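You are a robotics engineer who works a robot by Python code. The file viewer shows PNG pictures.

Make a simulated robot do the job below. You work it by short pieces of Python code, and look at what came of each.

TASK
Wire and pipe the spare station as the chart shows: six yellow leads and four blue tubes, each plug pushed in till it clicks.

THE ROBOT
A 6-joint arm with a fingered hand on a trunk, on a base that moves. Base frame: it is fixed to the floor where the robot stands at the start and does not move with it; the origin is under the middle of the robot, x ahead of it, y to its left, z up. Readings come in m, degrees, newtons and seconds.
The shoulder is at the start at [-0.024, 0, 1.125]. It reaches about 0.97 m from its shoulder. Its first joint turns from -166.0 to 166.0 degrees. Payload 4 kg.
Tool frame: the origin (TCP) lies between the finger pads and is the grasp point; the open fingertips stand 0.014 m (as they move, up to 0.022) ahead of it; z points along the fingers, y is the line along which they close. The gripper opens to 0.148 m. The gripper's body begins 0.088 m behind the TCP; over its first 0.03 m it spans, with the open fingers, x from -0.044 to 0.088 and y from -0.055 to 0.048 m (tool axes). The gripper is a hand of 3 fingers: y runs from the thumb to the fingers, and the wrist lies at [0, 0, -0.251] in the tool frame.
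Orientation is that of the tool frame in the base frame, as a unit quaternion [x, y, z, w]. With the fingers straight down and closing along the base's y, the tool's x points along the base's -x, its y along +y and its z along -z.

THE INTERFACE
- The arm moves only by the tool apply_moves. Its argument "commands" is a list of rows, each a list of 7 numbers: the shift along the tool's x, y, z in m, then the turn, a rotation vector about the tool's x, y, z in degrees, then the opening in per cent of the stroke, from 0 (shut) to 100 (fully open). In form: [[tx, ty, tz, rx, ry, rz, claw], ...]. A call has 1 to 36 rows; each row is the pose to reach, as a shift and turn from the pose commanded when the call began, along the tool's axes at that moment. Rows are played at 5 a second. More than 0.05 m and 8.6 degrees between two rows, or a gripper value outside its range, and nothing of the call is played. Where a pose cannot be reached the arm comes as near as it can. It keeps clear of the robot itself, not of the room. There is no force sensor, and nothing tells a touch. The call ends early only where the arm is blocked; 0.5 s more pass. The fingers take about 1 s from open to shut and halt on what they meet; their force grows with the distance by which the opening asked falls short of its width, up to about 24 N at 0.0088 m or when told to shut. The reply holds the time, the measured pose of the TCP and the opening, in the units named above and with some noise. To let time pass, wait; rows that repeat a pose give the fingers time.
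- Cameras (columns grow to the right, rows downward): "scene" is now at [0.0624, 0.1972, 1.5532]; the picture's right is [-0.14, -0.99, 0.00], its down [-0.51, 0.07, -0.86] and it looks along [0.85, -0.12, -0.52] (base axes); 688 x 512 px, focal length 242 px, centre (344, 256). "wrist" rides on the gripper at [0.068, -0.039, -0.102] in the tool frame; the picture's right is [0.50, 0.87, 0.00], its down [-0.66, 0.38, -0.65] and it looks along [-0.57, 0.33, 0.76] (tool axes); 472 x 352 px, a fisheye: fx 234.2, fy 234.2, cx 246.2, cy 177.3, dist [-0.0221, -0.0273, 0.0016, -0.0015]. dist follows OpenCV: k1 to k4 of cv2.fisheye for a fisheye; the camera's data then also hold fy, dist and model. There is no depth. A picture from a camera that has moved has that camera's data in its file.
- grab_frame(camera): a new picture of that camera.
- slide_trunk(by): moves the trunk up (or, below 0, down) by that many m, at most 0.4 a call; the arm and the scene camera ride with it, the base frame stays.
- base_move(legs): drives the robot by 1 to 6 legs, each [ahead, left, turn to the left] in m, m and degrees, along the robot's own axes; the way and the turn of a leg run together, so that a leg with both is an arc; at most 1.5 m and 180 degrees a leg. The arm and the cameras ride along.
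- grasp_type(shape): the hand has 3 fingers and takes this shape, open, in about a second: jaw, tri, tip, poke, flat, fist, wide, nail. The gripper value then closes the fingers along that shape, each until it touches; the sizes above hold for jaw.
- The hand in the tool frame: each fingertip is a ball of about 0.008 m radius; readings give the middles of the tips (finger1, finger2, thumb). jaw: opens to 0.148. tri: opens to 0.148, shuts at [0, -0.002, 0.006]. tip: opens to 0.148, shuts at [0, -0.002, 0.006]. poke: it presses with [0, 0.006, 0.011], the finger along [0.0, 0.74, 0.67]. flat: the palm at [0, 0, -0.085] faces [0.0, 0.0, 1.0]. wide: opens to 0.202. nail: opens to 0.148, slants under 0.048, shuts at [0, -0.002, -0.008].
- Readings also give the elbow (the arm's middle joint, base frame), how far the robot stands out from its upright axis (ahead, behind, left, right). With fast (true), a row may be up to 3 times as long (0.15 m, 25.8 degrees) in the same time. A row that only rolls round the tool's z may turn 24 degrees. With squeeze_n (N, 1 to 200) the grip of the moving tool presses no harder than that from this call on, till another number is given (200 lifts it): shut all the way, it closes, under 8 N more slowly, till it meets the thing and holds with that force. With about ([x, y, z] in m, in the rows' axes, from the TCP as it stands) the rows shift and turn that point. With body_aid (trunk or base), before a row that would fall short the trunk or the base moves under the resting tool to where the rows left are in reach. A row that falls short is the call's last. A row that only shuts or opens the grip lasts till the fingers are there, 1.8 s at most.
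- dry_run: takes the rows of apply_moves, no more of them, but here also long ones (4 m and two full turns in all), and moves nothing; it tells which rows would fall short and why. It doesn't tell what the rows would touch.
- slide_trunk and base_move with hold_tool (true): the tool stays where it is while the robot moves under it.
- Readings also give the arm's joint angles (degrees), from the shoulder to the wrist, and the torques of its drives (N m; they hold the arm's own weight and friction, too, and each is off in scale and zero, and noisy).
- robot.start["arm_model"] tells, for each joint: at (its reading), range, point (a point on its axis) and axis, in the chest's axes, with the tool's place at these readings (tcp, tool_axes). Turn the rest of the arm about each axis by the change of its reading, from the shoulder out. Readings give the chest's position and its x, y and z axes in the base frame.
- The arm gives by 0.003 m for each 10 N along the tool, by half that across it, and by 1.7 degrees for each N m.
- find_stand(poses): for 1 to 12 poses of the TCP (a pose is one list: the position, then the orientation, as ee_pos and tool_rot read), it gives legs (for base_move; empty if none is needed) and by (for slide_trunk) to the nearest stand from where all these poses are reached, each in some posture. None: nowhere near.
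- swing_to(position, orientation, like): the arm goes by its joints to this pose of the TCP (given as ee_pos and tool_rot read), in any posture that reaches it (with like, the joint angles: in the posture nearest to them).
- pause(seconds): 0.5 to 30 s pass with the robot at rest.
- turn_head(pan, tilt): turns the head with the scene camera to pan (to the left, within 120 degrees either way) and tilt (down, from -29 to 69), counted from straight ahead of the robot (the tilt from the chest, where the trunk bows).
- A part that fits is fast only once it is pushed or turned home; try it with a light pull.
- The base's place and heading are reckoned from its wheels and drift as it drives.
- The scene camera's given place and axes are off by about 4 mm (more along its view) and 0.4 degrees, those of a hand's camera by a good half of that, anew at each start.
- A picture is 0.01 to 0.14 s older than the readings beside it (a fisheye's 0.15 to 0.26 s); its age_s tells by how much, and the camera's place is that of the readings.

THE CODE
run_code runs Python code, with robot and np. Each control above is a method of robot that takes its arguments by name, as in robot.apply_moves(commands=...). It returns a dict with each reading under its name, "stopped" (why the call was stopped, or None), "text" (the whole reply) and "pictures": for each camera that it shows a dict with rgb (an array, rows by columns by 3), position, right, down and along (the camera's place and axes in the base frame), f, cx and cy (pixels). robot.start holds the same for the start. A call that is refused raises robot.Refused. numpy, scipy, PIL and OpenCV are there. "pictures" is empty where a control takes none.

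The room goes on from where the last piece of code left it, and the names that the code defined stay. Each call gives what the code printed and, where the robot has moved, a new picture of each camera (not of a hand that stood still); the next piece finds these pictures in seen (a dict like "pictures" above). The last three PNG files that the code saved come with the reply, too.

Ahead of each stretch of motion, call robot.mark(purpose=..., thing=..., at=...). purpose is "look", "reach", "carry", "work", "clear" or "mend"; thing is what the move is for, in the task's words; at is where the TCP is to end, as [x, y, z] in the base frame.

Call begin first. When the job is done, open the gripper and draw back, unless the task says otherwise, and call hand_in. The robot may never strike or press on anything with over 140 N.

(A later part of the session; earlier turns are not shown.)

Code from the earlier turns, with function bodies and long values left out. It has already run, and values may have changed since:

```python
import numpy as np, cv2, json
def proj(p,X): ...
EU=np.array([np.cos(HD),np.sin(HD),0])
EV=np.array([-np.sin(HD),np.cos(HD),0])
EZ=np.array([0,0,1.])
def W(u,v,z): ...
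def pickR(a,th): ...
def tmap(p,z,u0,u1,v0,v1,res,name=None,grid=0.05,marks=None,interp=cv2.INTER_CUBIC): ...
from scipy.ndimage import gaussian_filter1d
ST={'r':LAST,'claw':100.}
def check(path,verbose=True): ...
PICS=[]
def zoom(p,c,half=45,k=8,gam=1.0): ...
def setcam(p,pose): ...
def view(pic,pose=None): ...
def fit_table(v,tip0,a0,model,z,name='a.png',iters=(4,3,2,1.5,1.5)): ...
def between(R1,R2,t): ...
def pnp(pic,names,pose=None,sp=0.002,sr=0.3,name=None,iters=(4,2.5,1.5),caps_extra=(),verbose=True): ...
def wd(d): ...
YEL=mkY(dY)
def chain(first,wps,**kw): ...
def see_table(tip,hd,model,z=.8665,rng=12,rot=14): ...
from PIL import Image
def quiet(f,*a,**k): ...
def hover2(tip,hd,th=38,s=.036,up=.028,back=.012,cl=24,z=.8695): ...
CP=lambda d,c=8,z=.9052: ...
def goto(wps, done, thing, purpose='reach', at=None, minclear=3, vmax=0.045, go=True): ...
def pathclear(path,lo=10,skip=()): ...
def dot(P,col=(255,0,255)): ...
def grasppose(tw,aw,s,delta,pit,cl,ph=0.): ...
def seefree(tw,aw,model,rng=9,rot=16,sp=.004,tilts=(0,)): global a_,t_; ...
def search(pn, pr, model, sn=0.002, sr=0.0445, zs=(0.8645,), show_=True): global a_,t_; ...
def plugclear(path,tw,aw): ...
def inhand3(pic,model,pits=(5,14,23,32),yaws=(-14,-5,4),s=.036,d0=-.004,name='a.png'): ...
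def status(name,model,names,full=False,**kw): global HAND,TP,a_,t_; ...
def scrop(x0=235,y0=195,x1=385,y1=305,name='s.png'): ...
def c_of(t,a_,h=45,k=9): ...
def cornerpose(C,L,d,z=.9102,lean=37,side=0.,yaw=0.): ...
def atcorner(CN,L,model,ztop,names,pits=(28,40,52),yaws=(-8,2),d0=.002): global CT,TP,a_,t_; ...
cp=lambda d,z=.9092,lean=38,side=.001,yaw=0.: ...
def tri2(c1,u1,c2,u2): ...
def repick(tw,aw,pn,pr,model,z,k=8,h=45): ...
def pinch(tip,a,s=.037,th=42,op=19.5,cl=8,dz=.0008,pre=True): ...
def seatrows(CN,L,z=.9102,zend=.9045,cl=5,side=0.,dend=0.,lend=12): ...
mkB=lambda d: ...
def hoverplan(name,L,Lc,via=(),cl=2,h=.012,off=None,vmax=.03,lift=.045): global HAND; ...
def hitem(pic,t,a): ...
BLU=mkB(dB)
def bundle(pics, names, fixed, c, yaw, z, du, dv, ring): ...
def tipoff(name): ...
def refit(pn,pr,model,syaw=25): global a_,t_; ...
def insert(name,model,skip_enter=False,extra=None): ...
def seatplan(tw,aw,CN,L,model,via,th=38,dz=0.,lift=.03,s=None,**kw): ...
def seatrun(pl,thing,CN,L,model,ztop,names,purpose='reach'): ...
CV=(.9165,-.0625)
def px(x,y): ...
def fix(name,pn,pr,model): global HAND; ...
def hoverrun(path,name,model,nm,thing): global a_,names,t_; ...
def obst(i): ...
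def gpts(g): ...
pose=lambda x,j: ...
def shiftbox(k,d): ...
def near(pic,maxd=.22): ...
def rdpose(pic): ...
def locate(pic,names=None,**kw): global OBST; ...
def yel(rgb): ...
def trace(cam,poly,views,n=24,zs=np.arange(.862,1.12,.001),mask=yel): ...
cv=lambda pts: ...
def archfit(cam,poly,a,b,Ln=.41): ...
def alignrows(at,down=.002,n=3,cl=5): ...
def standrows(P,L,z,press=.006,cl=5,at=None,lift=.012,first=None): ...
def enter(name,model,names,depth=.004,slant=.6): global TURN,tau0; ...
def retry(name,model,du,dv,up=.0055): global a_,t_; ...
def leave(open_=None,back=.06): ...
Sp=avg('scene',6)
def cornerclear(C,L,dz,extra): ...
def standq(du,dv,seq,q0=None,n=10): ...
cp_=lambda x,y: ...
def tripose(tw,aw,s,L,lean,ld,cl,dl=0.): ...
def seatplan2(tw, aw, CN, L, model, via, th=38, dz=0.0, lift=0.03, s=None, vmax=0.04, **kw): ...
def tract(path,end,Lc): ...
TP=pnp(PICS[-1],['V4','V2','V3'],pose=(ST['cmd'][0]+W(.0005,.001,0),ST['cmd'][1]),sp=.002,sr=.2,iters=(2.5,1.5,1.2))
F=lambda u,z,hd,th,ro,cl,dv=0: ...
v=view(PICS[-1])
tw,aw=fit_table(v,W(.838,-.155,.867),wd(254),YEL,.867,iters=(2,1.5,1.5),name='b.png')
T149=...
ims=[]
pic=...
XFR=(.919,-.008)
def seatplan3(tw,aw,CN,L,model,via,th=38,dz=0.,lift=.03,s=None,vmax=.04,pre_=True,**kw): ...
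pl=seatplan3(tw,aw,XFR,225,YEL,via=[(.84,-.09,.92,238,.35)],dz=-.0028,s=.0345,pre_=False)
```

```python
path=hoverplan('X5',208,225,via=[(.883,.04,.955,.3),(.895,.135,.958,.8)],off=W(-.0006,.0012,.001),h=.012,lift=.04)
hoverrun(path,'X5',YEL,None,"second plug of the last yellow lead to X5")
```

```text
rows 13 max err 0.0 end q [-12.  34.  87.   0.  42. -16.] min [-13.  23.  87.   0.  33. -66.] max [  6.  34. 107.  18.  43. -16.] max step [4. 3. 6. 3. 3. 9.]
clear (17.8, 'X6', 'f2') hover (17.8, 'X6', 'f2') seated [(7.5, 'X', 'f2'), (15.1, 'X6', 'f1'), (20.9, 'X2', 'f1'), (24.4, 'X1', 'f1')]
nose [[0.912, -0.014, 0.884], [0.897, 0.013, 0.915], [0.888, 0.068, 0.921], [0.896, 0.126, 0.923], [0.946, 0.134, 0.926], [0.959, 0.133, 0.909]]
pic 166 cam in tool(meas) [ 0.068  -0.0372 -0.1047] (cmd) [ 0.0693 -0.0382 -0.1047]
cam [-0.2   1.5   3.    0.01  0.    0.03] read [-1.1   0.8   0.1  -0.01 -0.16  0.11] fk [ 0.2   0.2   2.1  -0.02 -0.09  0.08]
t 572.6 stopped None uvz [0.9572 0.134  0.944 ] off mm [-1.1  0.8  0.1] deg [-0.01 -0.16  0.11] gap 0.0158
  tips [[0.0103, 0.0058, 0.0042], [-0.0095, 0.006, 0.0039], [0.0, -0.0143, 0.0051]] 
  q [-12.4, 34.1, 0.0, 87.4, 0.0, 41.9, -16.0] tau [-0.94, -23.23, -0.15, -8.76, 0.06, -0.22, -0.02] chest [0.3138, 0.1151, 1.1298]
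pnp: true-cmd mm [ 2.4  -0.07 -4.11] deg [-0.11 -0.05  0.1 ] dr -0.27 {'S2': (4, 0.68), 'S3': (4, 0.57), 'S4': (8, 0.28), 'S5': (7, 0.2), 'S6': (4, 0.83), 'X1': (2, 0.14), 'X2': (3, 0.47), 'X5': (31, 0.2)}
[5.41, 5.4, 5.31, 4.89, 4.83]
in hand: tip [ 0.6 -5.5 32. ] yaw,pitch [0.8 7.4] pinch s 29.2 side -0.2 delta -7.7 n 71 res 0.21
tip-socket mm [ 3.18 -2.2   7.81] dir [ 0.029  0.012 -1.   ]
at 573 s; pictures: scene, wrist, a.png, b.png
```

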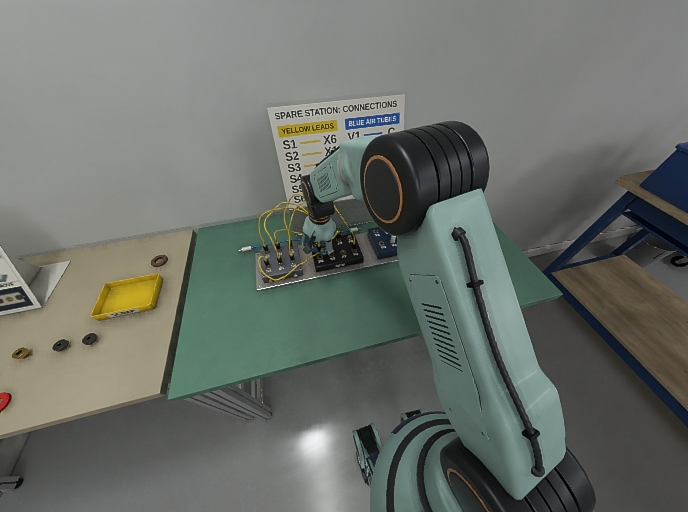

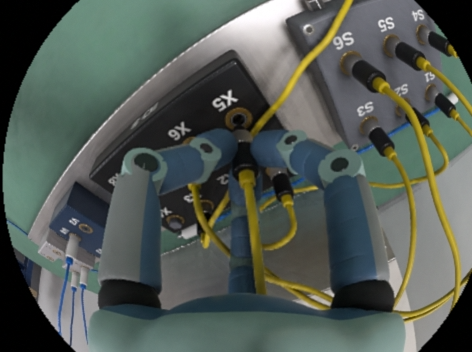

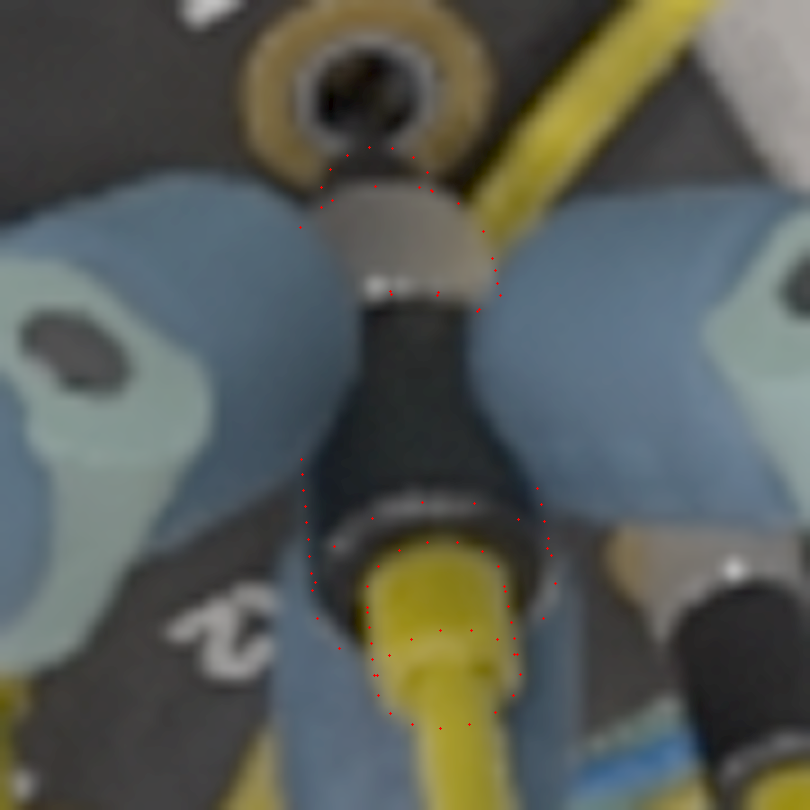

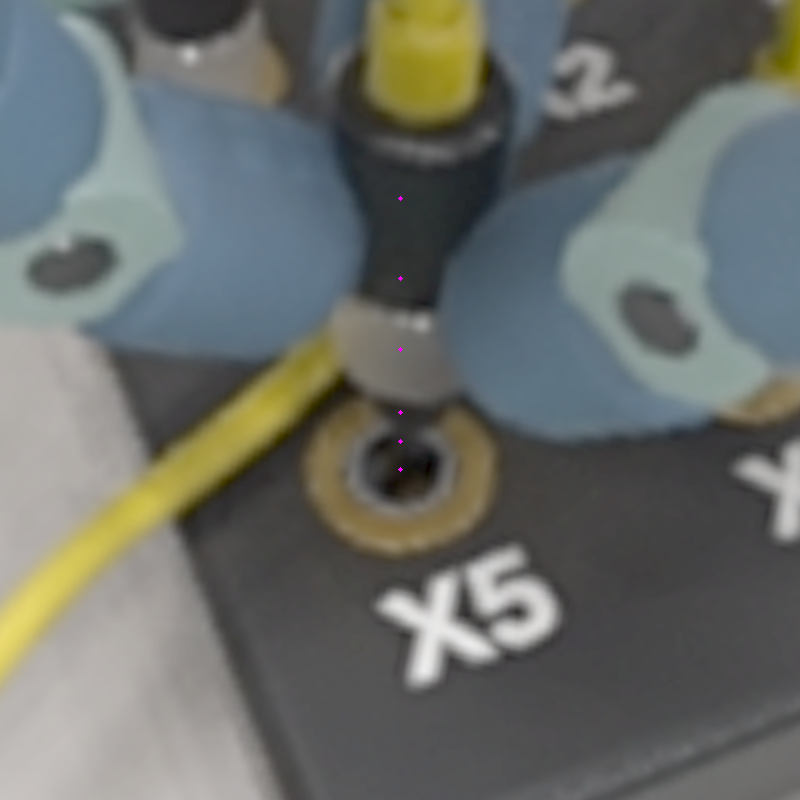

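```python
pic=PICS[-1]; pc,Rc=pic['cmd']
for dz_ in(.0,.001,.002):
    TP=pnp(pic,['X5','S6','S5','S3','S4','X4','X1'],pose=(pc+W(-.0007,.001,dz_),Rc),sp=.003,sr=.2,iters=(2.,1.5,1.2))
pic['TP']=TP; print(tipoff('X5'))
c1=setcam(pic['W'],TP); c2=setcam(PICS[157]['W'],(PICS[157]['cmd'][0]+W(.002,.002,.001),PICS[157]['cmd'][1])); c3=setcam(PICS[165]['W'],(PICS[165]['cmd'][0]+W(-.0005,.001,.001),PICS[165]['cmd'][1])); c4=setcam(PICS[152]['W'],PICS[152]['TP'])
def yelmask(c):
    x=c['rgb'].astype(float); return np.clip((np.minimum(x[...,0],x[...,1])-x[...,2]-25)/40,0,1)
from scipy.ndimage import map_coordinates
cams=[c3,c4,setcam(PICS[149]['W'],T149),setcam(PICS[155]['W'],PICS[155]['TP']),c1]; Ms=[yelmask(c) for c in cams]
for v_ in(.18,.17,.16,.15,.14,.13,.12):
    U,Z=np.meshgrid(np.arange(.935,1.0,.0005),np.arange(.9,.95,.0005)); P=U[...,None]*EU+v_*EV+Z[...,None]*EZ; S_=0
    for c,M in zip(cams,Ms):
        q=proj(c,P); S_=S_+gaussian_filter1d(gaussian_filter1d(map_coordinates(M,[q[...,1],q[...,0]],order=1),2,0),2,1)
    i=np.unravel_index(S_.argmax(),S_.shape); print(v_,round(U[i],4),round(Z[i],4),round(S_.max(),1))
```

```text
pnp: true-cmd mm [-0.71  1.2   0.88] deg [-0.01 -0.15  0.08] dr 0.17 {'X5': (30, 0.16), 'S6': (17, 0.4), 'S5': (13, 0.34), 'S3': (18, 0.45), 'S4': (10, 0.16), 'X4': (12, 0.08)}
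pnp: true-cmd mm [-0.69  1.19  0.89] deg [-0.01 -0.15  0.08] dr 0.15 {'X5': (31, 0.17), 'S6': (17, 0.39), 'S5': (13, 0.33), 'S3': (18, 0.44), 'S4': (10, 0.16), 'X4': (12, 0.08)}
pnp: true-cmd mm [-0.69  1.17  0.89] deg [-0.01 -0.14  0.08] dr 0.15 {'X5': (31, 0.14), 'S6': (17, 0.45), 'S5': (13, 0.29), 'S3': (18, 0.41), 'S4': (10, 0.13), 'X4': (12, 0.08)}
[ 0.15061873 -0.90073575 12.8129735 ]
0.18 0.948 0.908 4.9
0.17 0.954 0.909 4.9
0.16 0.9585 0.909 4.8
0.15 0.9625 0.9085 4.9
0.14 0.967 0.909 4.6
0.13 0.973 0.912 2.9
0.12 0.988 0.9435 3.3
at 573 s; pictures: none, as the robot has not moved
```

```python
insert('X5',YEL)
```

```text
pic 167 cam in tool(meas) [ 0.0684 -0.039  -0.1033] (cmd) [ 0.0684 -0.0393 -0.1055]
cam [-0.4   0.7   3.8   0.23 -0.18  0.07] read [ 0.2   0.5   2.4   0.33 -0.32  0.17] fk [ 0.4   0.8   3.7   0.24 -0.14  0.02]
t 574.4 stopped None uvz [0.9595 0.1351 0.9295] off mm [0.2 0.5 2.4] deg [ 0.33 -0.32  0.17] gap 0.0158
  tips [[0.0103, 0.0058, 0.0042], [-0.0095, 0.006, 0.0039], [0.0, -0.0143, 0.0051]] 
  q [-12.6, 36.6, 0.0, 85.3, -0.3, 43.3, -15.5] tau [-0.8, -20.9, -0.2, -7.69, 0.04, -0.34, 0.06] chest [0.3135, 0.1149, 1.1298]
pnp: true-cmd mm [-0.45  1.38  3.14] deg [ 0.23 -0.51  0.04] dr 0.14 {'S2': (15, 0.7), 'S3': (17, 0.3), 'S4': (7, 0.08), 'S5': (15, 0.18), 'S6': (18, 0.43), 'X1': (9, 0.06), 'X2': (4, 0.33), 'X5': (18, 0.13)}
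in hand: tip [ 0.2 -5.8 31.2] yaw,pitch [0.2 8.1] pinch s 28.5 side -0.3 delta -7.7 n 65 res 0.18
tip-socket mm [ 0.3  -0.15 -0.92] dir [ 0.001 -0.01  -1.   ]
F 3.6
pic 168 cam in tool(meas) [ 0.0681 -0.0412 -0.1028] (cmd) [ 0.0691 -0.0394 -0.1125]
cam [-1.5   1.   10.8   0.28 -0.31  0.03] read [ 0.5   1.7  10.2   0.17 -0.33  0.05] fk [-0.1   0.9  10.9   0.31 -0.42  0.02]
t 576.1 stopped None uvz [0.9598 0.1363 0.9205] off mm [ 0.5  1.7 10.2] deg [ 0.17 -0.33  0.05] gap 0.0173
  tips [[0.0101, 0.0067, 0.003], [-0.0098, 0.0063, 0.0031], [0.0003, -0.0125, 0.0045]] 
  q [-12.6, 37.5, 0.0, 85.5, -0.3, 42.0, -15.5] tau [-0.14, -10.69, 0.04, -2.2, -0.1, -0.88, 0.06] chest [0.3121, 0.1139, 1.1292]
pnp: true-cmd mm [-2.21  1.22 11.26] deg [ 0.18 -0.62  0.05] dr 0.57 {'S3': (18, 0.25), 'S4': (7, 0.97), 'S5': (16, 0.17), 'S6': (21, 0.22), 'X1': (11, 0.22), 'X5': (8, 0.31)}
in hand: tip [-0.  -5.3 30.2] yaw,pitch [0.2 8.7] pinch s 28.6 side -0.4 delta -7.6 n 67 res 0.18
tip-socket mm [-1.07 -0.37 -8.51] dir [-0.007 -0.016 -1.   ]
F 19.1
pic 169 cam in tool(meas) [ 0.068  -0.0377 -0.1026] (cmd) [ 0.0673 -0.0388 -0.1008]
cam [ 0.7   0.2  -1.1   0.29  0.03  0.03] read [-0.4  -0.4  -2.1   0.31  0.    0.07] fk [ 0.2  -0.1  -0.8   0.18 -0.    0.02]
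t 577.4 stopped None uvz [0.9589 0.1341 0.9232] off mm [-0.4 -0.4 -2.1] deg [0.31 0.   0.07] gap 0.016
  tips [[0.0098, 0.0058, 0.0033], [-0.0099, 0.006, 0.0044], [-0.0008, -0.0139, 0.0049]] 
  q [-12.5, 37.1, 0.0, 85.5, -0.3, 42.7, -15.6] tau [-0.04, -29.46, 0.09, -13.87, -0.09, -1.36, 0.05] chest [0.3138, 0.1152, 1.1302]
pnp: true-cmd mm [-0.7   0.98 -2.18] deg [ 0.31 -0.33  0.08] dr 0.01 {'S2': (18, 0.64), 'S3': (19, 0.31), 'S4': (5, 0.37), 'S5': (16, 0.15), 'S6': (20, 0.37), 'X1': (10, 0.1), 'X3': (19, 0.08), 'X5': (12, 0.09)}
F -9.5
==> pulled: hand rose 1.5 mm
at 577 s; pictures: scene, wrist, a.png, b.png
```

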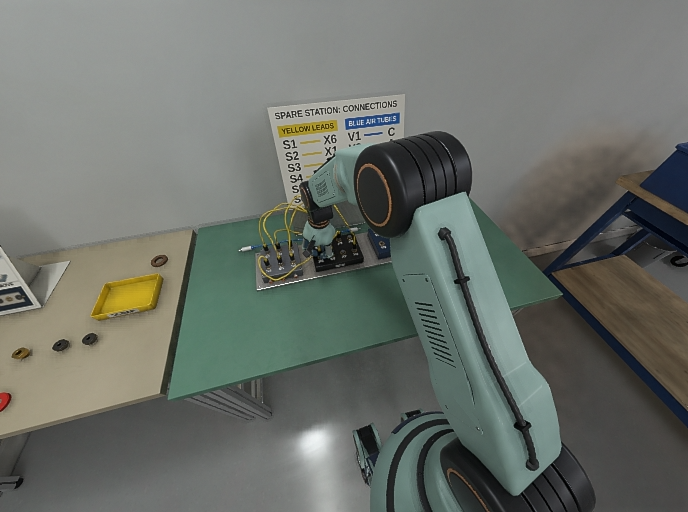

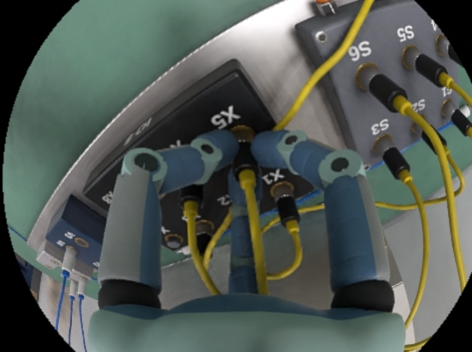

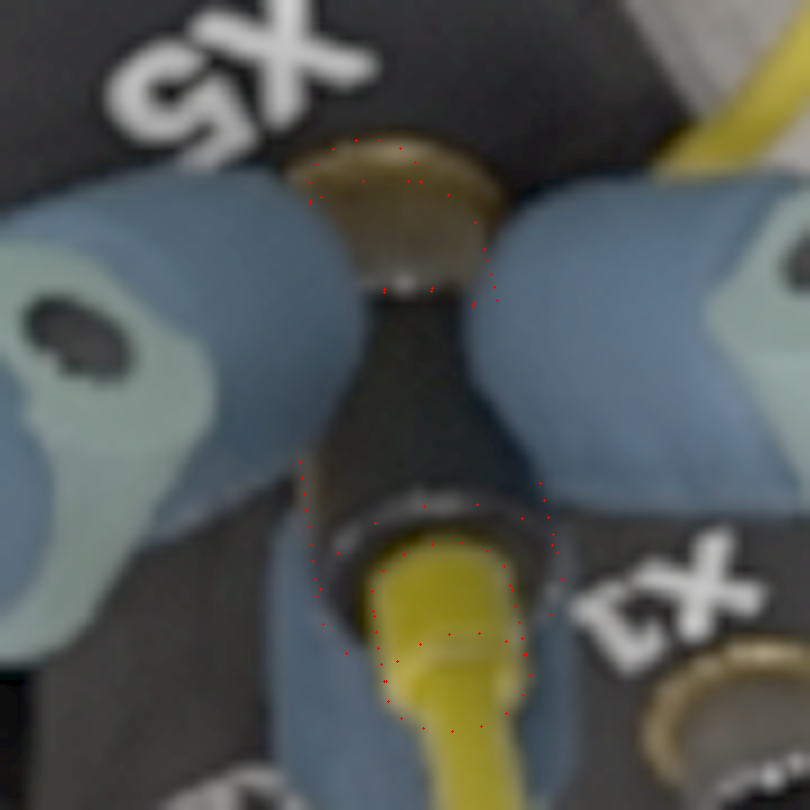

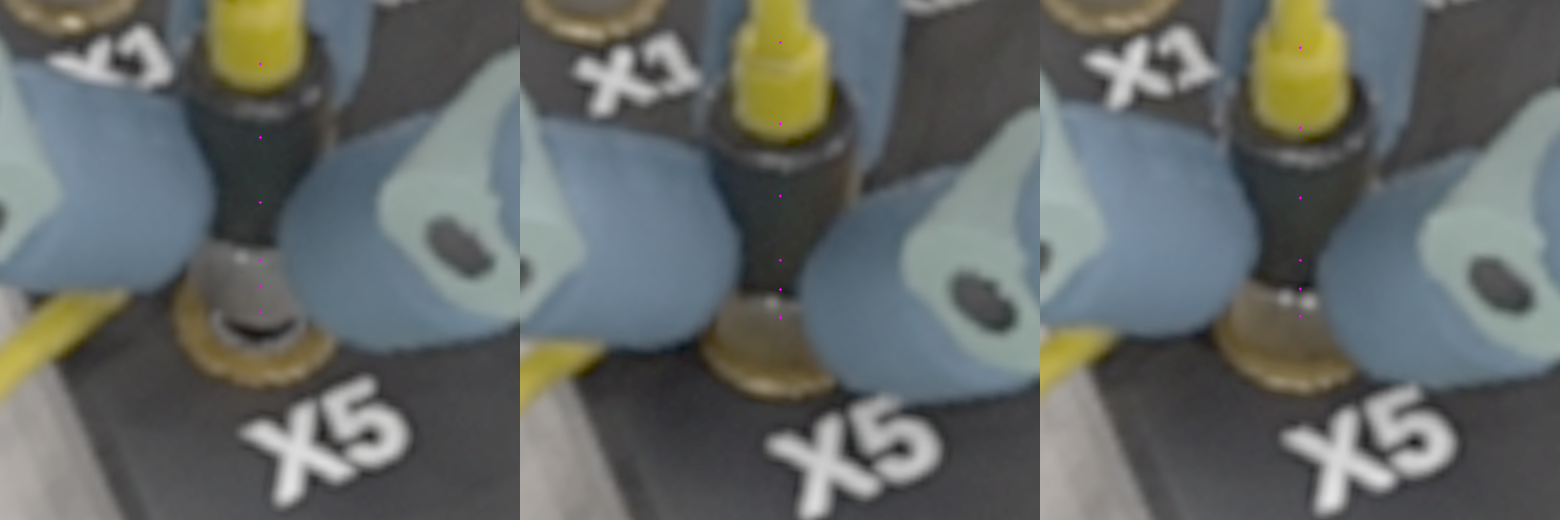

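```python
print(BLU)
R0=ST['cmd'][1]; hv=hover2((.752,-.39),190,th=38,s=.038)
wps=[(W(.905,.122,.995),R0,20),(W(.80,-.02,.99),between(R0,hv[1],.2),24),(W(.78,-.29,.955),between(R0,hv[1],.7),25),(hv[0],hv[1],26)]
goto(wps,"yellow plug in X5","near plug of the blue tube for V1-C")
tw,aw=see_table((.752,-.39),190,BLU,z=.868,rng=14)
_=tmap(Sp,.866,.6,1.3,-.65,.62,.001,'b.png',grid=.05); scrop()
```

```text
[(0, np.float64(0.012877895669800118), np.float64(0.002435184171251381)), (np.float64(0.012877895669800118), np.float64(0.04385369604147659), np.float64(0.0073729749861362)), (np.float64(0.04385369604147659), np.float64(0.051530212895492186), np.float64(0.0053833635503480045))]
rows 19 max err 0.0 end q [ 31.  61.  50. -20.  92. -37.] min [-13.  15.  50. -20.  43. -37.] max [ 31.  61. 113.   0.  92. -15.] max step [ 5.  8. 12.  3.  7.  3.]
clear [(1.1, 'X5', 'f2'), (5.2, 'X5', 'f2'), (8.3, 'X5', 'f2'), (24.4, 'X5', 'f1')] (26.3, 'table', 'f0')
pic 170 cam in tool(meas) [ 0.0683 -0.041  -0.1027] (cmd) [ 0.0693 -0.0392 -0.1035]
cam [ 0.3   1.9   1.2   0.18  0.26 -0.01] read [ 1.5   1.6  -0.6   0.15  0.13  0.04] fk [ 1.1   0.9   1.5   0.14  0.11 -0.04]
t 583.0 stopped None uvz [ 0.799  -0.3803  0.907 ] off mm [ 1.5  1.6 -0.6] deg [0.15 0.13 0.04] gap 0.0363
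  tips [[0.0228, 0.0145, 0.0066], [-0.0239, 0.0137, 0.0058], [-0.0001, -0.0275, 0.0065]] 
  q [31.1, 61.6, 0.0, 49.1, -20.4, 92.5, -37.5] tau [1.97, -27.9, -0.25, -8.64, -0.28, 0.7, 0.08] chest [0.3135, 0.1149, 1.1302]
tip [ 0.7455 -0.3866  0.868 ] dir -169.1 n 84 res 0.13
at 583 s; pictures: scene, wrist, a.png, b.png, s.png
```

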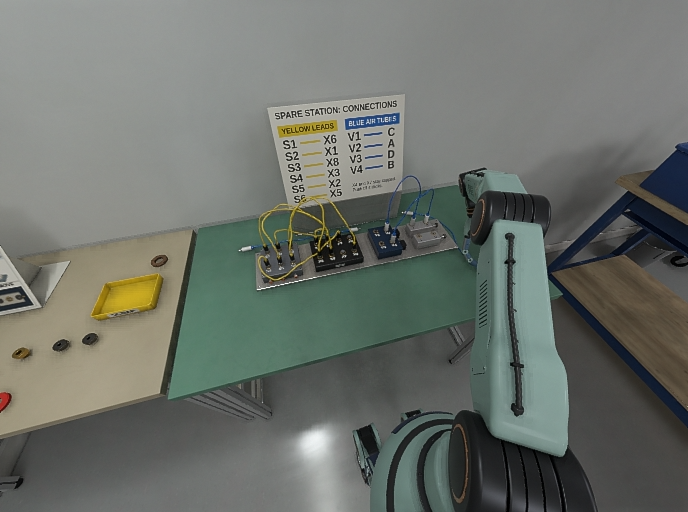

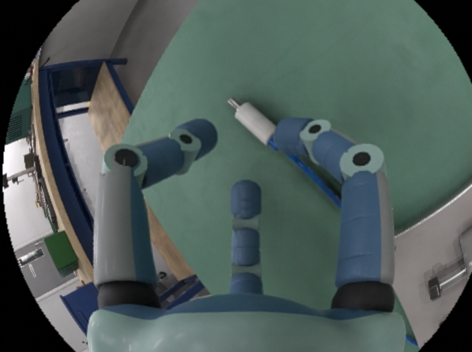

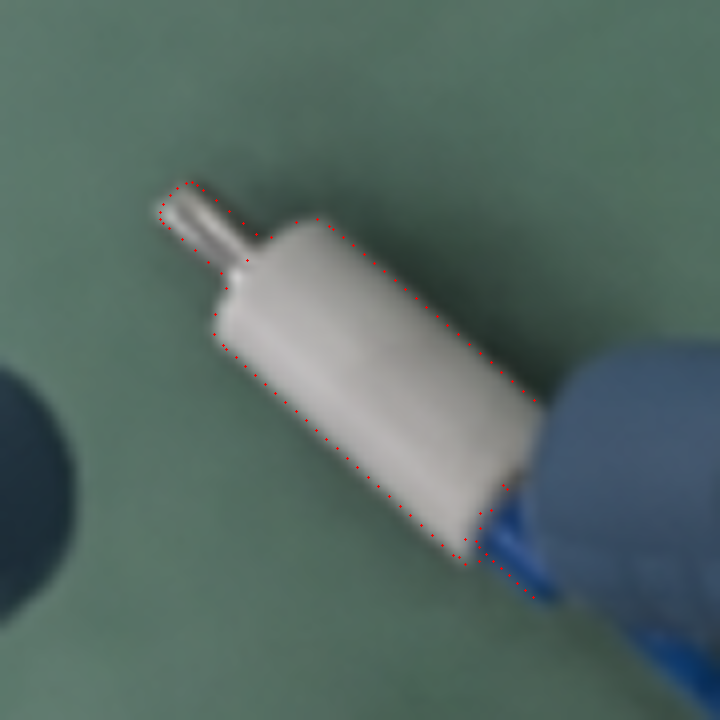

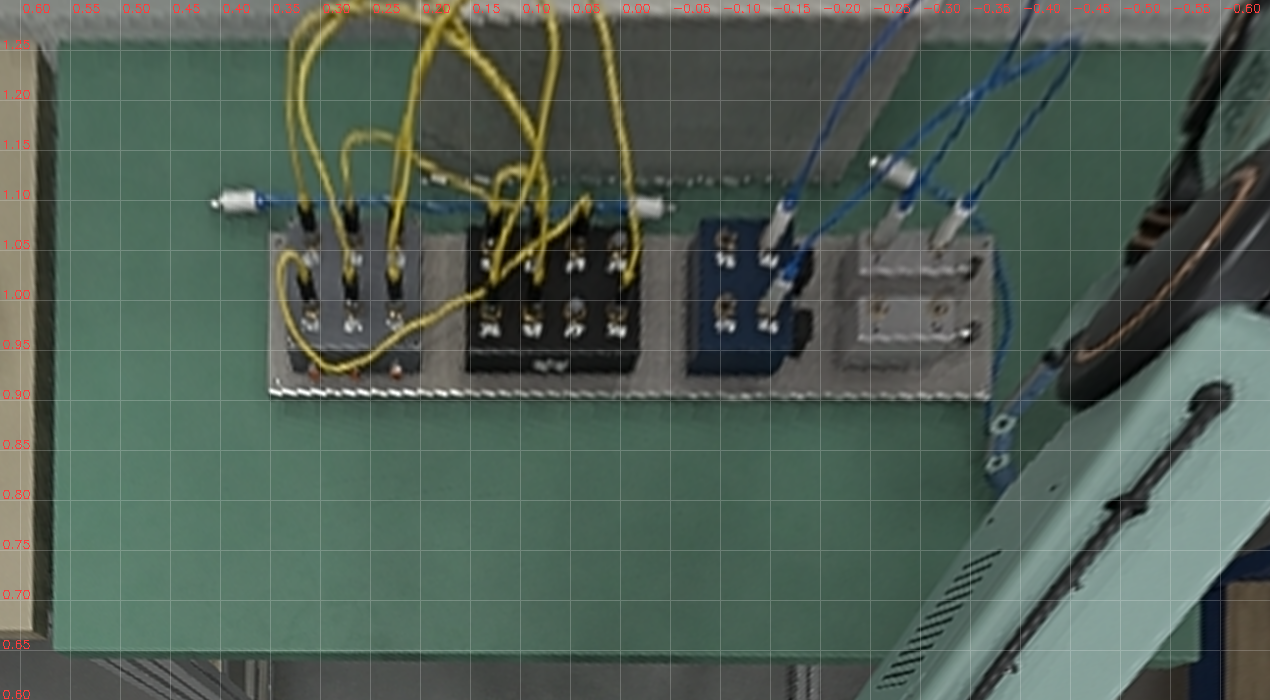

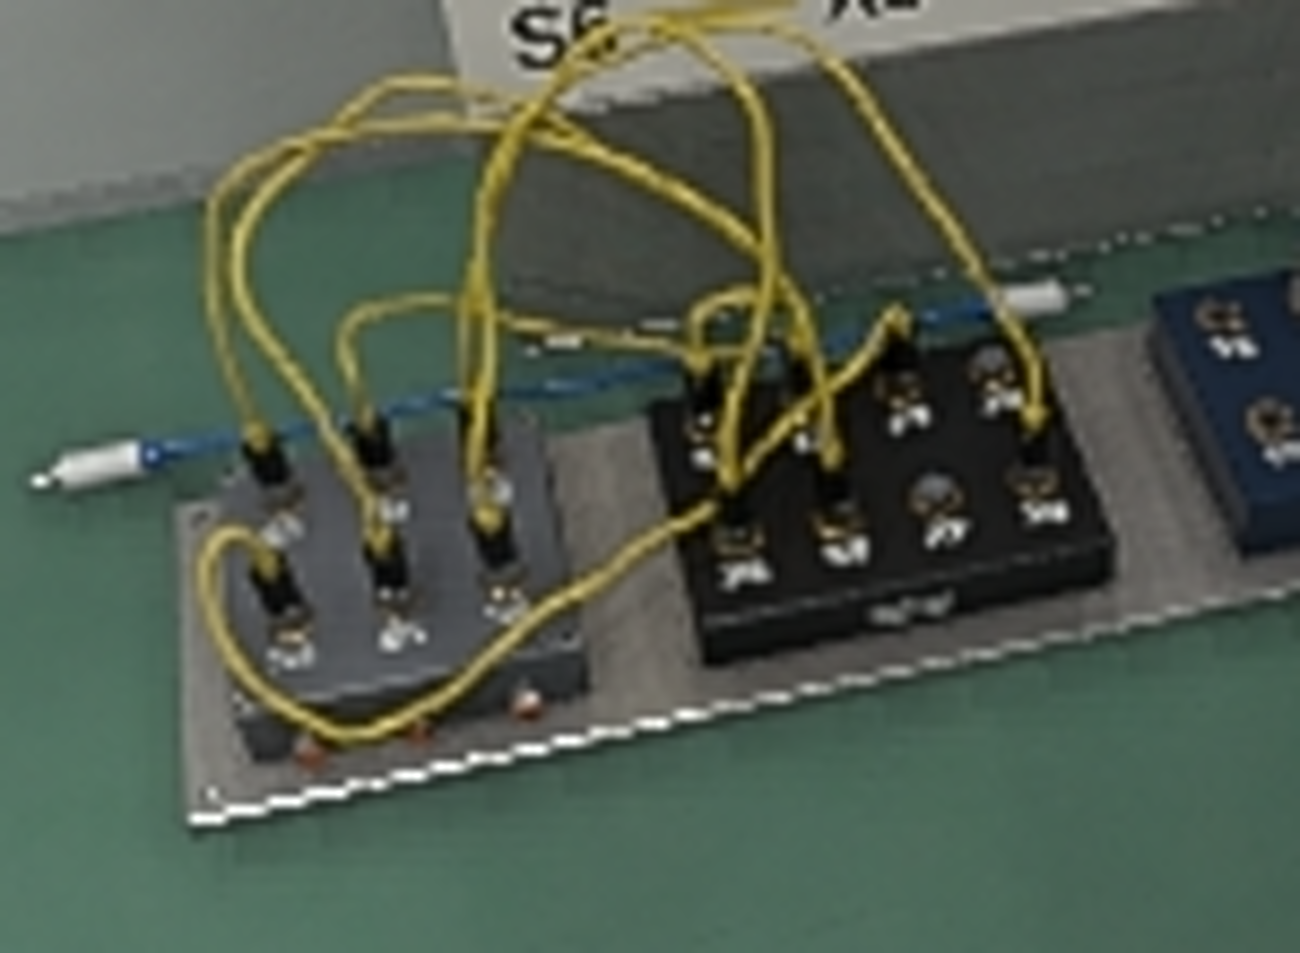

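```python
pl=seatplan3(tw,aw,CV,135,BLU,via=[(.73,-.49,.903,203,0),(.555,-.44,.905,185,0),(.555,-.24,.905,155,0),(.635,.035,.905,125,0),(.79,.03,.92,128,.35)],lift=.022,vmax=.045)
print(np.round(tract(pl[1],(1.08,-.37),.345)[::10],3))
print(np.round(check(pl[0]+pl[1]+pl[2],False)[0][-26:]))
```

```text
rows 46 max err 0.0 end q [  2.  31. 102. -15.  31.  55.] min [-11.  21.  53. -98.  24. -51.] max [ 50.  60. 130.  31.  89. 145.] max step [ 5.  5. 10. 22.  6. 21.]
down [(21.5, 'table', 'f0'), (12.2, 'table', 'f0'), (6.1, 'table', 'f0'), (2.6, 'table', 'f0'), (0.0, 'table', 'f0'), (1.2, 'table', 'f0')]
carry (23.8, 'table', 'f0')
slip [(6.9, 'V', 'f0'), (5.1, 'V', 'f0'), (3.0, 'V', 'f0'), (1.6, 'V', 'f0'), (1.3, 'V', 'f0'), (0.9, 'V', 'f0'), (0.6, 'V', 'f0'), (0.2, 'V', 'f0')]
[[ 0.779 -0.38   1.08  -0.37 ]
 [ 0.764 -0.414  1.08  -0.37 ]
 [ 0.72  -0.487  1.048 -0.379]
 [ 0.634 -0.463  0.973 -0.398]
 [ 0.555 -0.429  0.9   -0.407]
 [ 0.555 -0.339  0.893 -0.406]
 [ 0.555 -0.249  0.867 -0.397]
 [ 0.577 -0.163  0.844 -0.382]
 [ 0.603 -0.077  0.814 -0.349]
 [ 0.628  0.009  0.783 -0.299]
 [ 0.7    0.033  0.779 -0.288]
 [ 0.786  0.03   0.779 -0.288]
 [ 0.821  0.01   0.779 -0.288]
 [ 0.854 -0.011  0.779 -0.288]
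 [ 0.884 -0.031  0.779 -0.288]
 [ 0.899 -0.045  0.779 -0.288]]
[[ 32.  29. 123.   8.  60.  -1.]
 [ 27.  28. 126.  15.  58.   3.]
 [ 22.  26. 128.  21.  56.   6.]
 [ 17.  26. 130.  28.  54.  10.]
 [ 12.  24. 128.  31.  51.  15.]
 [  8.  23. 124.  27.  48.  22.]
 [  4.  22. 120.  21.  45.  30.]
 [  1.  23. 115.  13.  41.  38.]
 [ -1.  22. 116.   5.  36.  46.]
 [ -3.  21. 117.  -8.  30.  58.]
 [ -5.  21. 118. -24.  26.  74.]
 [ -7.  22. 119. -46.  25.  94.]
 [ -9.  23. 120. -67.  26. 115.]
 [-10.  25. 121. -83.  30. 131.]
 [-11.  28. 121. -94.  34. 142.]
 [-10.  30. 120. -98.  35. 145.]
 [-10.  30. 120. -98.  34. 145.]
 [ -9.  30. 119. -96.  33. 143.]
 [ -8.  29. 118. -93.  31. 138.]
 [ -7.  29. 117. -86.  28. 130.]
 [ -5.  29. 115. -77.  26. 121.]
 [ -4.  29. 113. -66.  24. 109.]
 [ -3.  29. 111. -52.  24.  94.]
 [ -1.  29. 108. -39.  25.  80.]
 [  1.  30. 106. -25.  27.  66.]
 [  2.  31. 102. -15.  31.  55.]]
at 583 s; pictures: none, as the robot has not moved
```

```python
seatrun(pl,"near plug of the blue tube for V1-C",CV,135,BLU,.9035,None)
```

```text
pic 171 cam in tool(meas) [ 0.0689 -0.0402 -0.1019] (cmd) [ 0.0699 -0.0398 -0.1027]
cam [ 0.6   1.9   0.8  -0.07 -0.02 -0.14] read [ 0.6   0.3   1.2  -0.21 -0.03 -0.16] fk [ 0.3   0.7   1.6  -0.15 -0.01 -0.06]
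584.4 [[0.0194, 0.0111, 0.005], [-0.0192, 0.0093, 0.0066], [0.0002, -0.0218, 0.0059]] [2.48, -26.8, 0.01, -7.54, -0.2, 0.5, 0.01]
592.7 [[0.0138, 0.0044, 0.0038], [-0.0127, 0.0037, 0.0041], [-0.0004, -0.0126, 0.0036]] [1.29, -20.18, 0.08, -6.95, -0.32, 1.47, 0.06]
594.8 [[0.0131, 0.0067, 0.004], [-0.0134, 0.007, 0.0045], [-0.0012, -0.0171, 0.0063]] [0.64, -21.12, 0.08, -8.43, -0.1, -0.38, 0.01]
t 595.4 stopped None uvz [ 0.9113 -0.0564  0.9093] off mm [0.6 0.3 1.2] deg [-0.21 -0.03 -0.16] gap 0.018
  tips [[0.012, 0.0069, 0.005], [-0.012, 0.0067, 0.0047], [-0.0003, -0.0158, 0.0056]] 
  q [1.9, 30.6, 0.0, 102.3, -15.5, 31.6, 55.7] tau [0.42, -21.8, -0.44, -8.34, -0.14, -0.41, 0.05] chest [0.3139, 0.1145, 1.1305]
[5.23, 5.22, 5.22, 4.27, 4.11]
in hand: tip [ 4.5 -9.8 35.4] yaw,pitch [ 7.6 12.9] pinch s 33.8 side 0.0 delta -9.3 n 91 res 0.22
pnp: true-cmd mm [ 7.52  0.58 -4.52] deg [-0.14  0.01 -0.11] dr -0.21 {'X4': (14, 0.15), 'X8': (2, 0.51)}
tip [ 0.9198 -0.0526  0.8652] dir [ 0.08  0.1  -0.99] apex at s 39.3, axis out 4.2 side -4.2 nut side -8.0 out 4.6
at 595 s; pictures: scene, wrist, a.png, b.png
```

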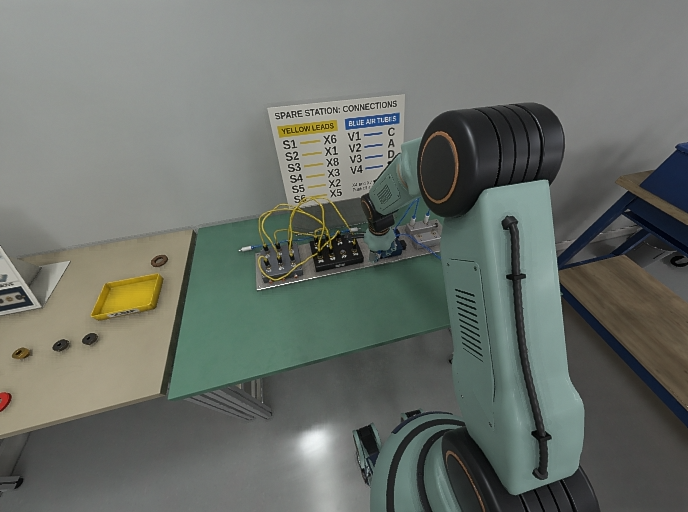

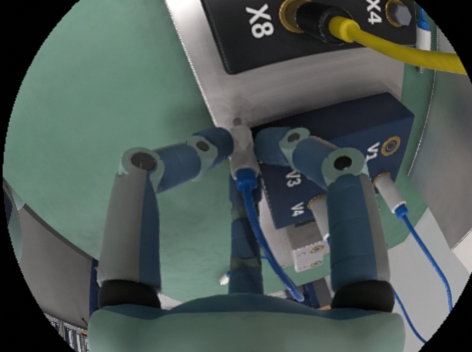

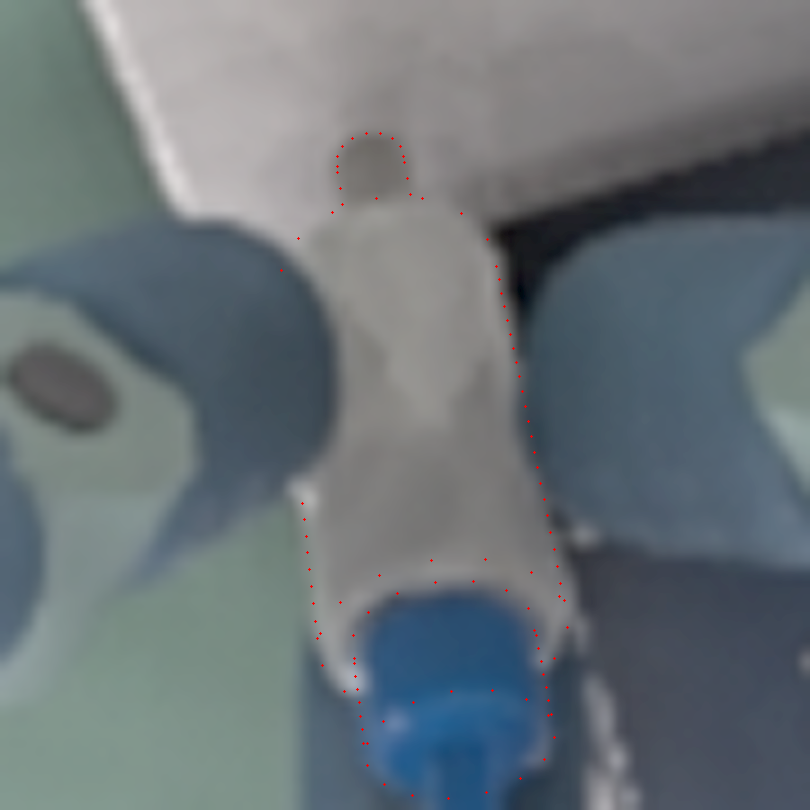

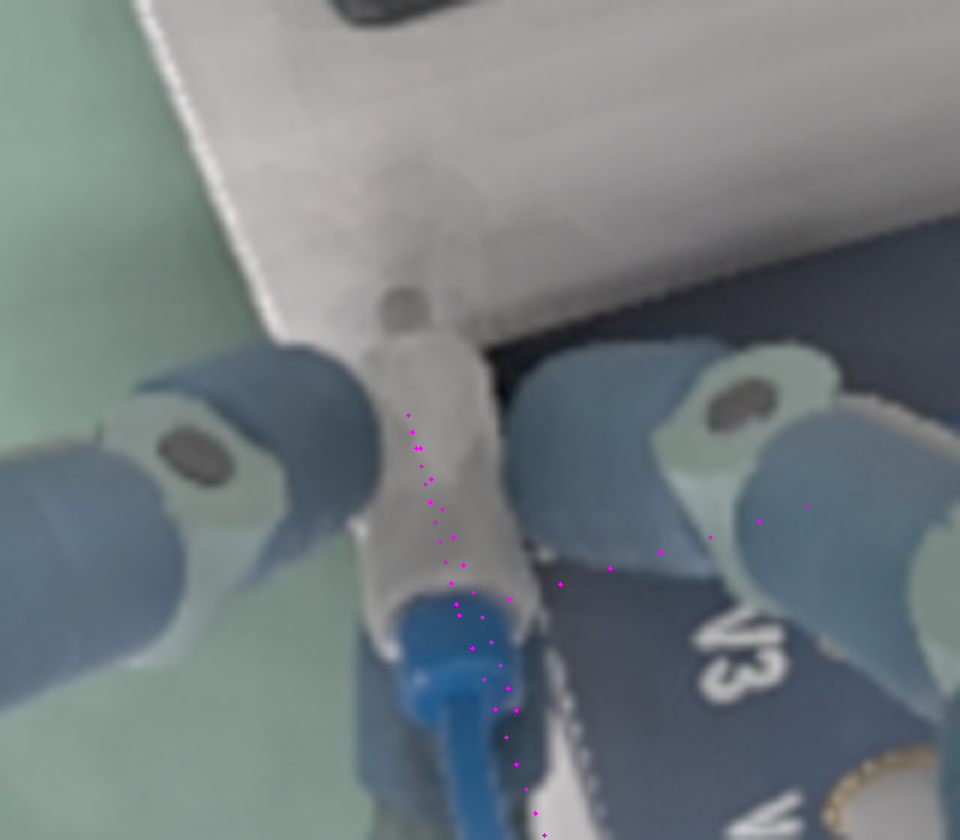

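```python
path=hoverplan('V1',92,135,via=[(.915,-.066,.966,.75),(.965,-.072,.97,1)],off=W(.0015,.002,.001),h=.012,lift=.04)
hoverrun(path,'V1',BLU,None,"plug of the blue tube to V1")
```

```text
rows 14 max err 0.0 end q [  4.  52.  50. -10.  75.  88.] min [  1.  27.  50. -15.  31.  55.] max [  4.  52. 103. -10.  76.  89.] max step [ 1.  5. 10.  1.  7.  7.]
clear (19.0, 'V2', 'f0') hover (19.0, 'V2', 'f0') seated [(10.8, 'V', 'f2'), (17.4, 'V2', 'f1'), (20.9, 'chart', 'cam'), (27.6, 'V4', 'f1')]
nose [[0.912, -0.053, 0.884], [0.912, -0.055, 0.915], [0.914, -0.062, 0.922], [0.931, -0.069, 0.929], [0.984, -0.078, 0.933], [1.016, -0.088, 0.923]]
pic 172 cam in tool(meas) [ 0.0681 -0.0416 -0.1012] (cmd) [ 0.0683 -0.0414 -0.1028]
cam [ 0.4   2.6   0.4   0.13  0.02 -0.01] read [0.4  0.2  1.6  0.15 0.11 0.08] fk [ 1.6   0.8  -0.5   0.18  0.17  0.06]
t 599.2 stopped None uvz [ 1.0179 -0.087   0.9546] off mm [0.4 0.2 1.6] deg [0.15 0.11 0.08] gap 0.0161
  tips [[0.0107, 0.0064, 0.004], [-0.01, 0.0056, 0.0033], [-0.0006, -0.0145, 0.0049]] 
  q [3.6, 52.5, 0.0, 49.5, -10.0, 76.0, 87.6] tau [0.2, -28.15, 0.14, -9.56, -0.1, 0.09, 0.05] chest [0.3146, 0.1151, 1.1284]
pnp: true-cmd mm [4.37 0.3  1.11] deg [ 0.12 -0.1  -0.1 ] dr -0.04 {'X3': (22, 0.16), 'X4': (23, 0.19), 'X7': (23, 0.07), 'X8': (22, 0.06), 'V1': (33, 0.16), 'V2': (12, 0.08)}
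[5.28, 5.26, 4.96, 4.32, 4.19]
in hand: tip [ 3.8 -6.5 35.8] yaw,pitch [6.7 8. ] pinch s 33.8 side -0.8 delta -7.7 n 76 res 0.14
tip-socket mm [ 2.26 -1.42 11.62] dir [ 0.013 -0.03  -0.999]
at 599 s; pictures: scene, wrist, a.png, b.png
```

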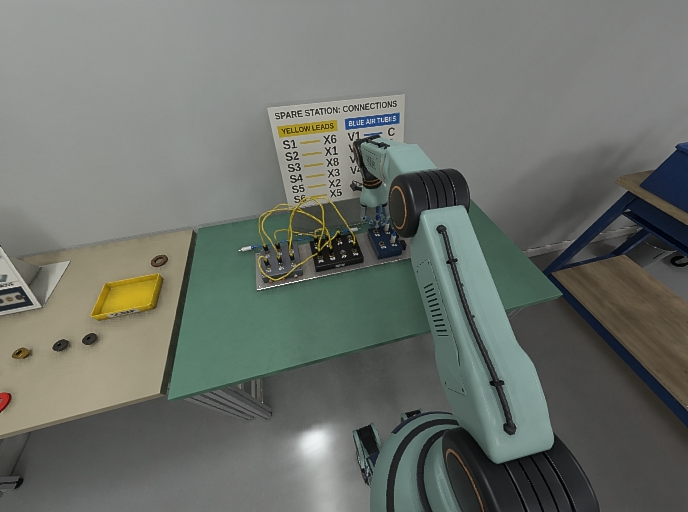

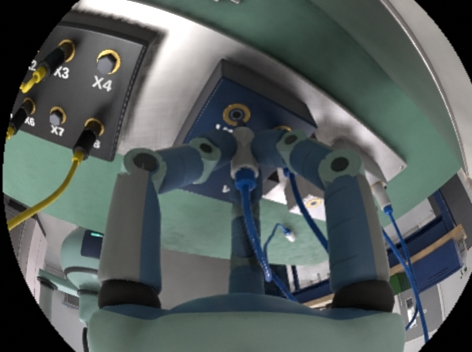

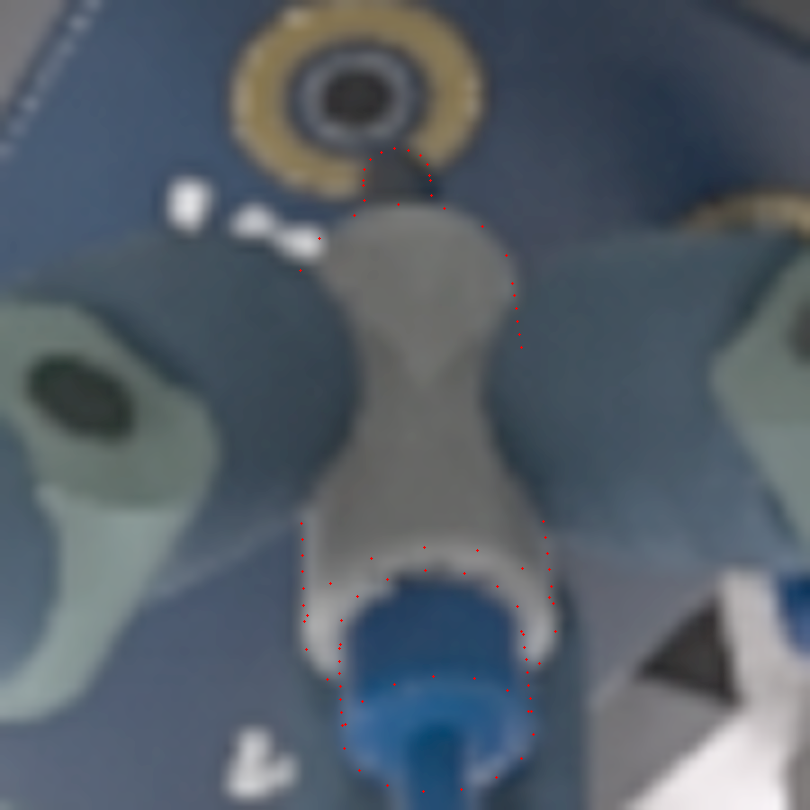

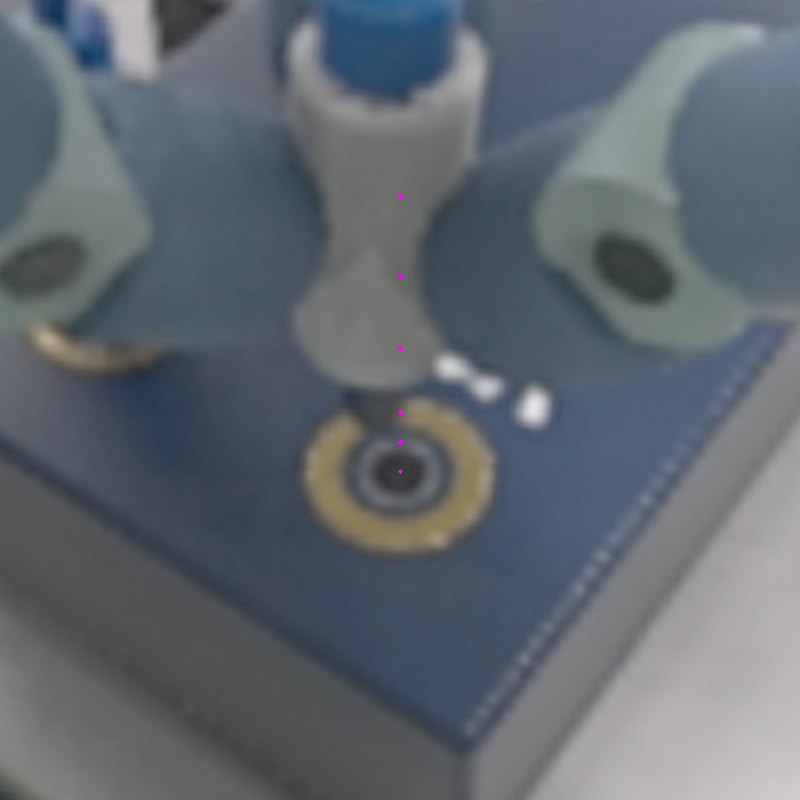

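```python
insert('V1',BLU)
```

```text
pic 173 cam in tool(meas) [ 0.0679 -0.0391 -0.1023] (cmd) [ 0.0688 -0.0399 -0.1044]
cam [ 1.    1.3   2.3   0.13  0.07 -0.02] read [0.9  1.2  1.9  0.08 0.11 0.02] fk [1.9  1.3  0.8  0.07 0.15 0.03]
t 600.9 stopped None uvz [ 1.0167 -0.0857  0.9393] off mm [0.9 1.2 1.9] deg [0.08 0.11 0.02] gap 0.0164
  tips [[0.0107, 0.0064, 0.004], [-0.01, 0.0056, 0.0033], [-0.0006, -0.0145, 0.0049]] 
  q [4.1, 53.9, 0.0, 49.0, -8.4, 75.8, 86.6] tau [0.17, -25.62, -0.12, -7.8, 0.0, 0.27, 0.0] chest [0.3144, 0.115, 1.1284]
pnp: true-cmd mm [4.43 0.94 2.53] deg [-0.03 -0.14 -0.13] dr -0.05 {'X3': (20, 0.07), 'X4': (23, 0.19), 'X7': (23, 0.08), 'X8': (22, 0.08), 'V1': (23, 0.3), 'V3': (13, 0.07)}
in hand: tip [ 4.7 -6.1 35.3] yaw,pitch [8.1 7.5] pinch s 33.3 side -0.6 delta -7.7 n 69 res 0.19
tip-socket mm [ 1.08  0.28 -2.14] dir [ 0.025 -0.011 -1.   ]
F 3.9
==> not centred
at 601 s; pictures: scene, wrist, a.png, b.png
```

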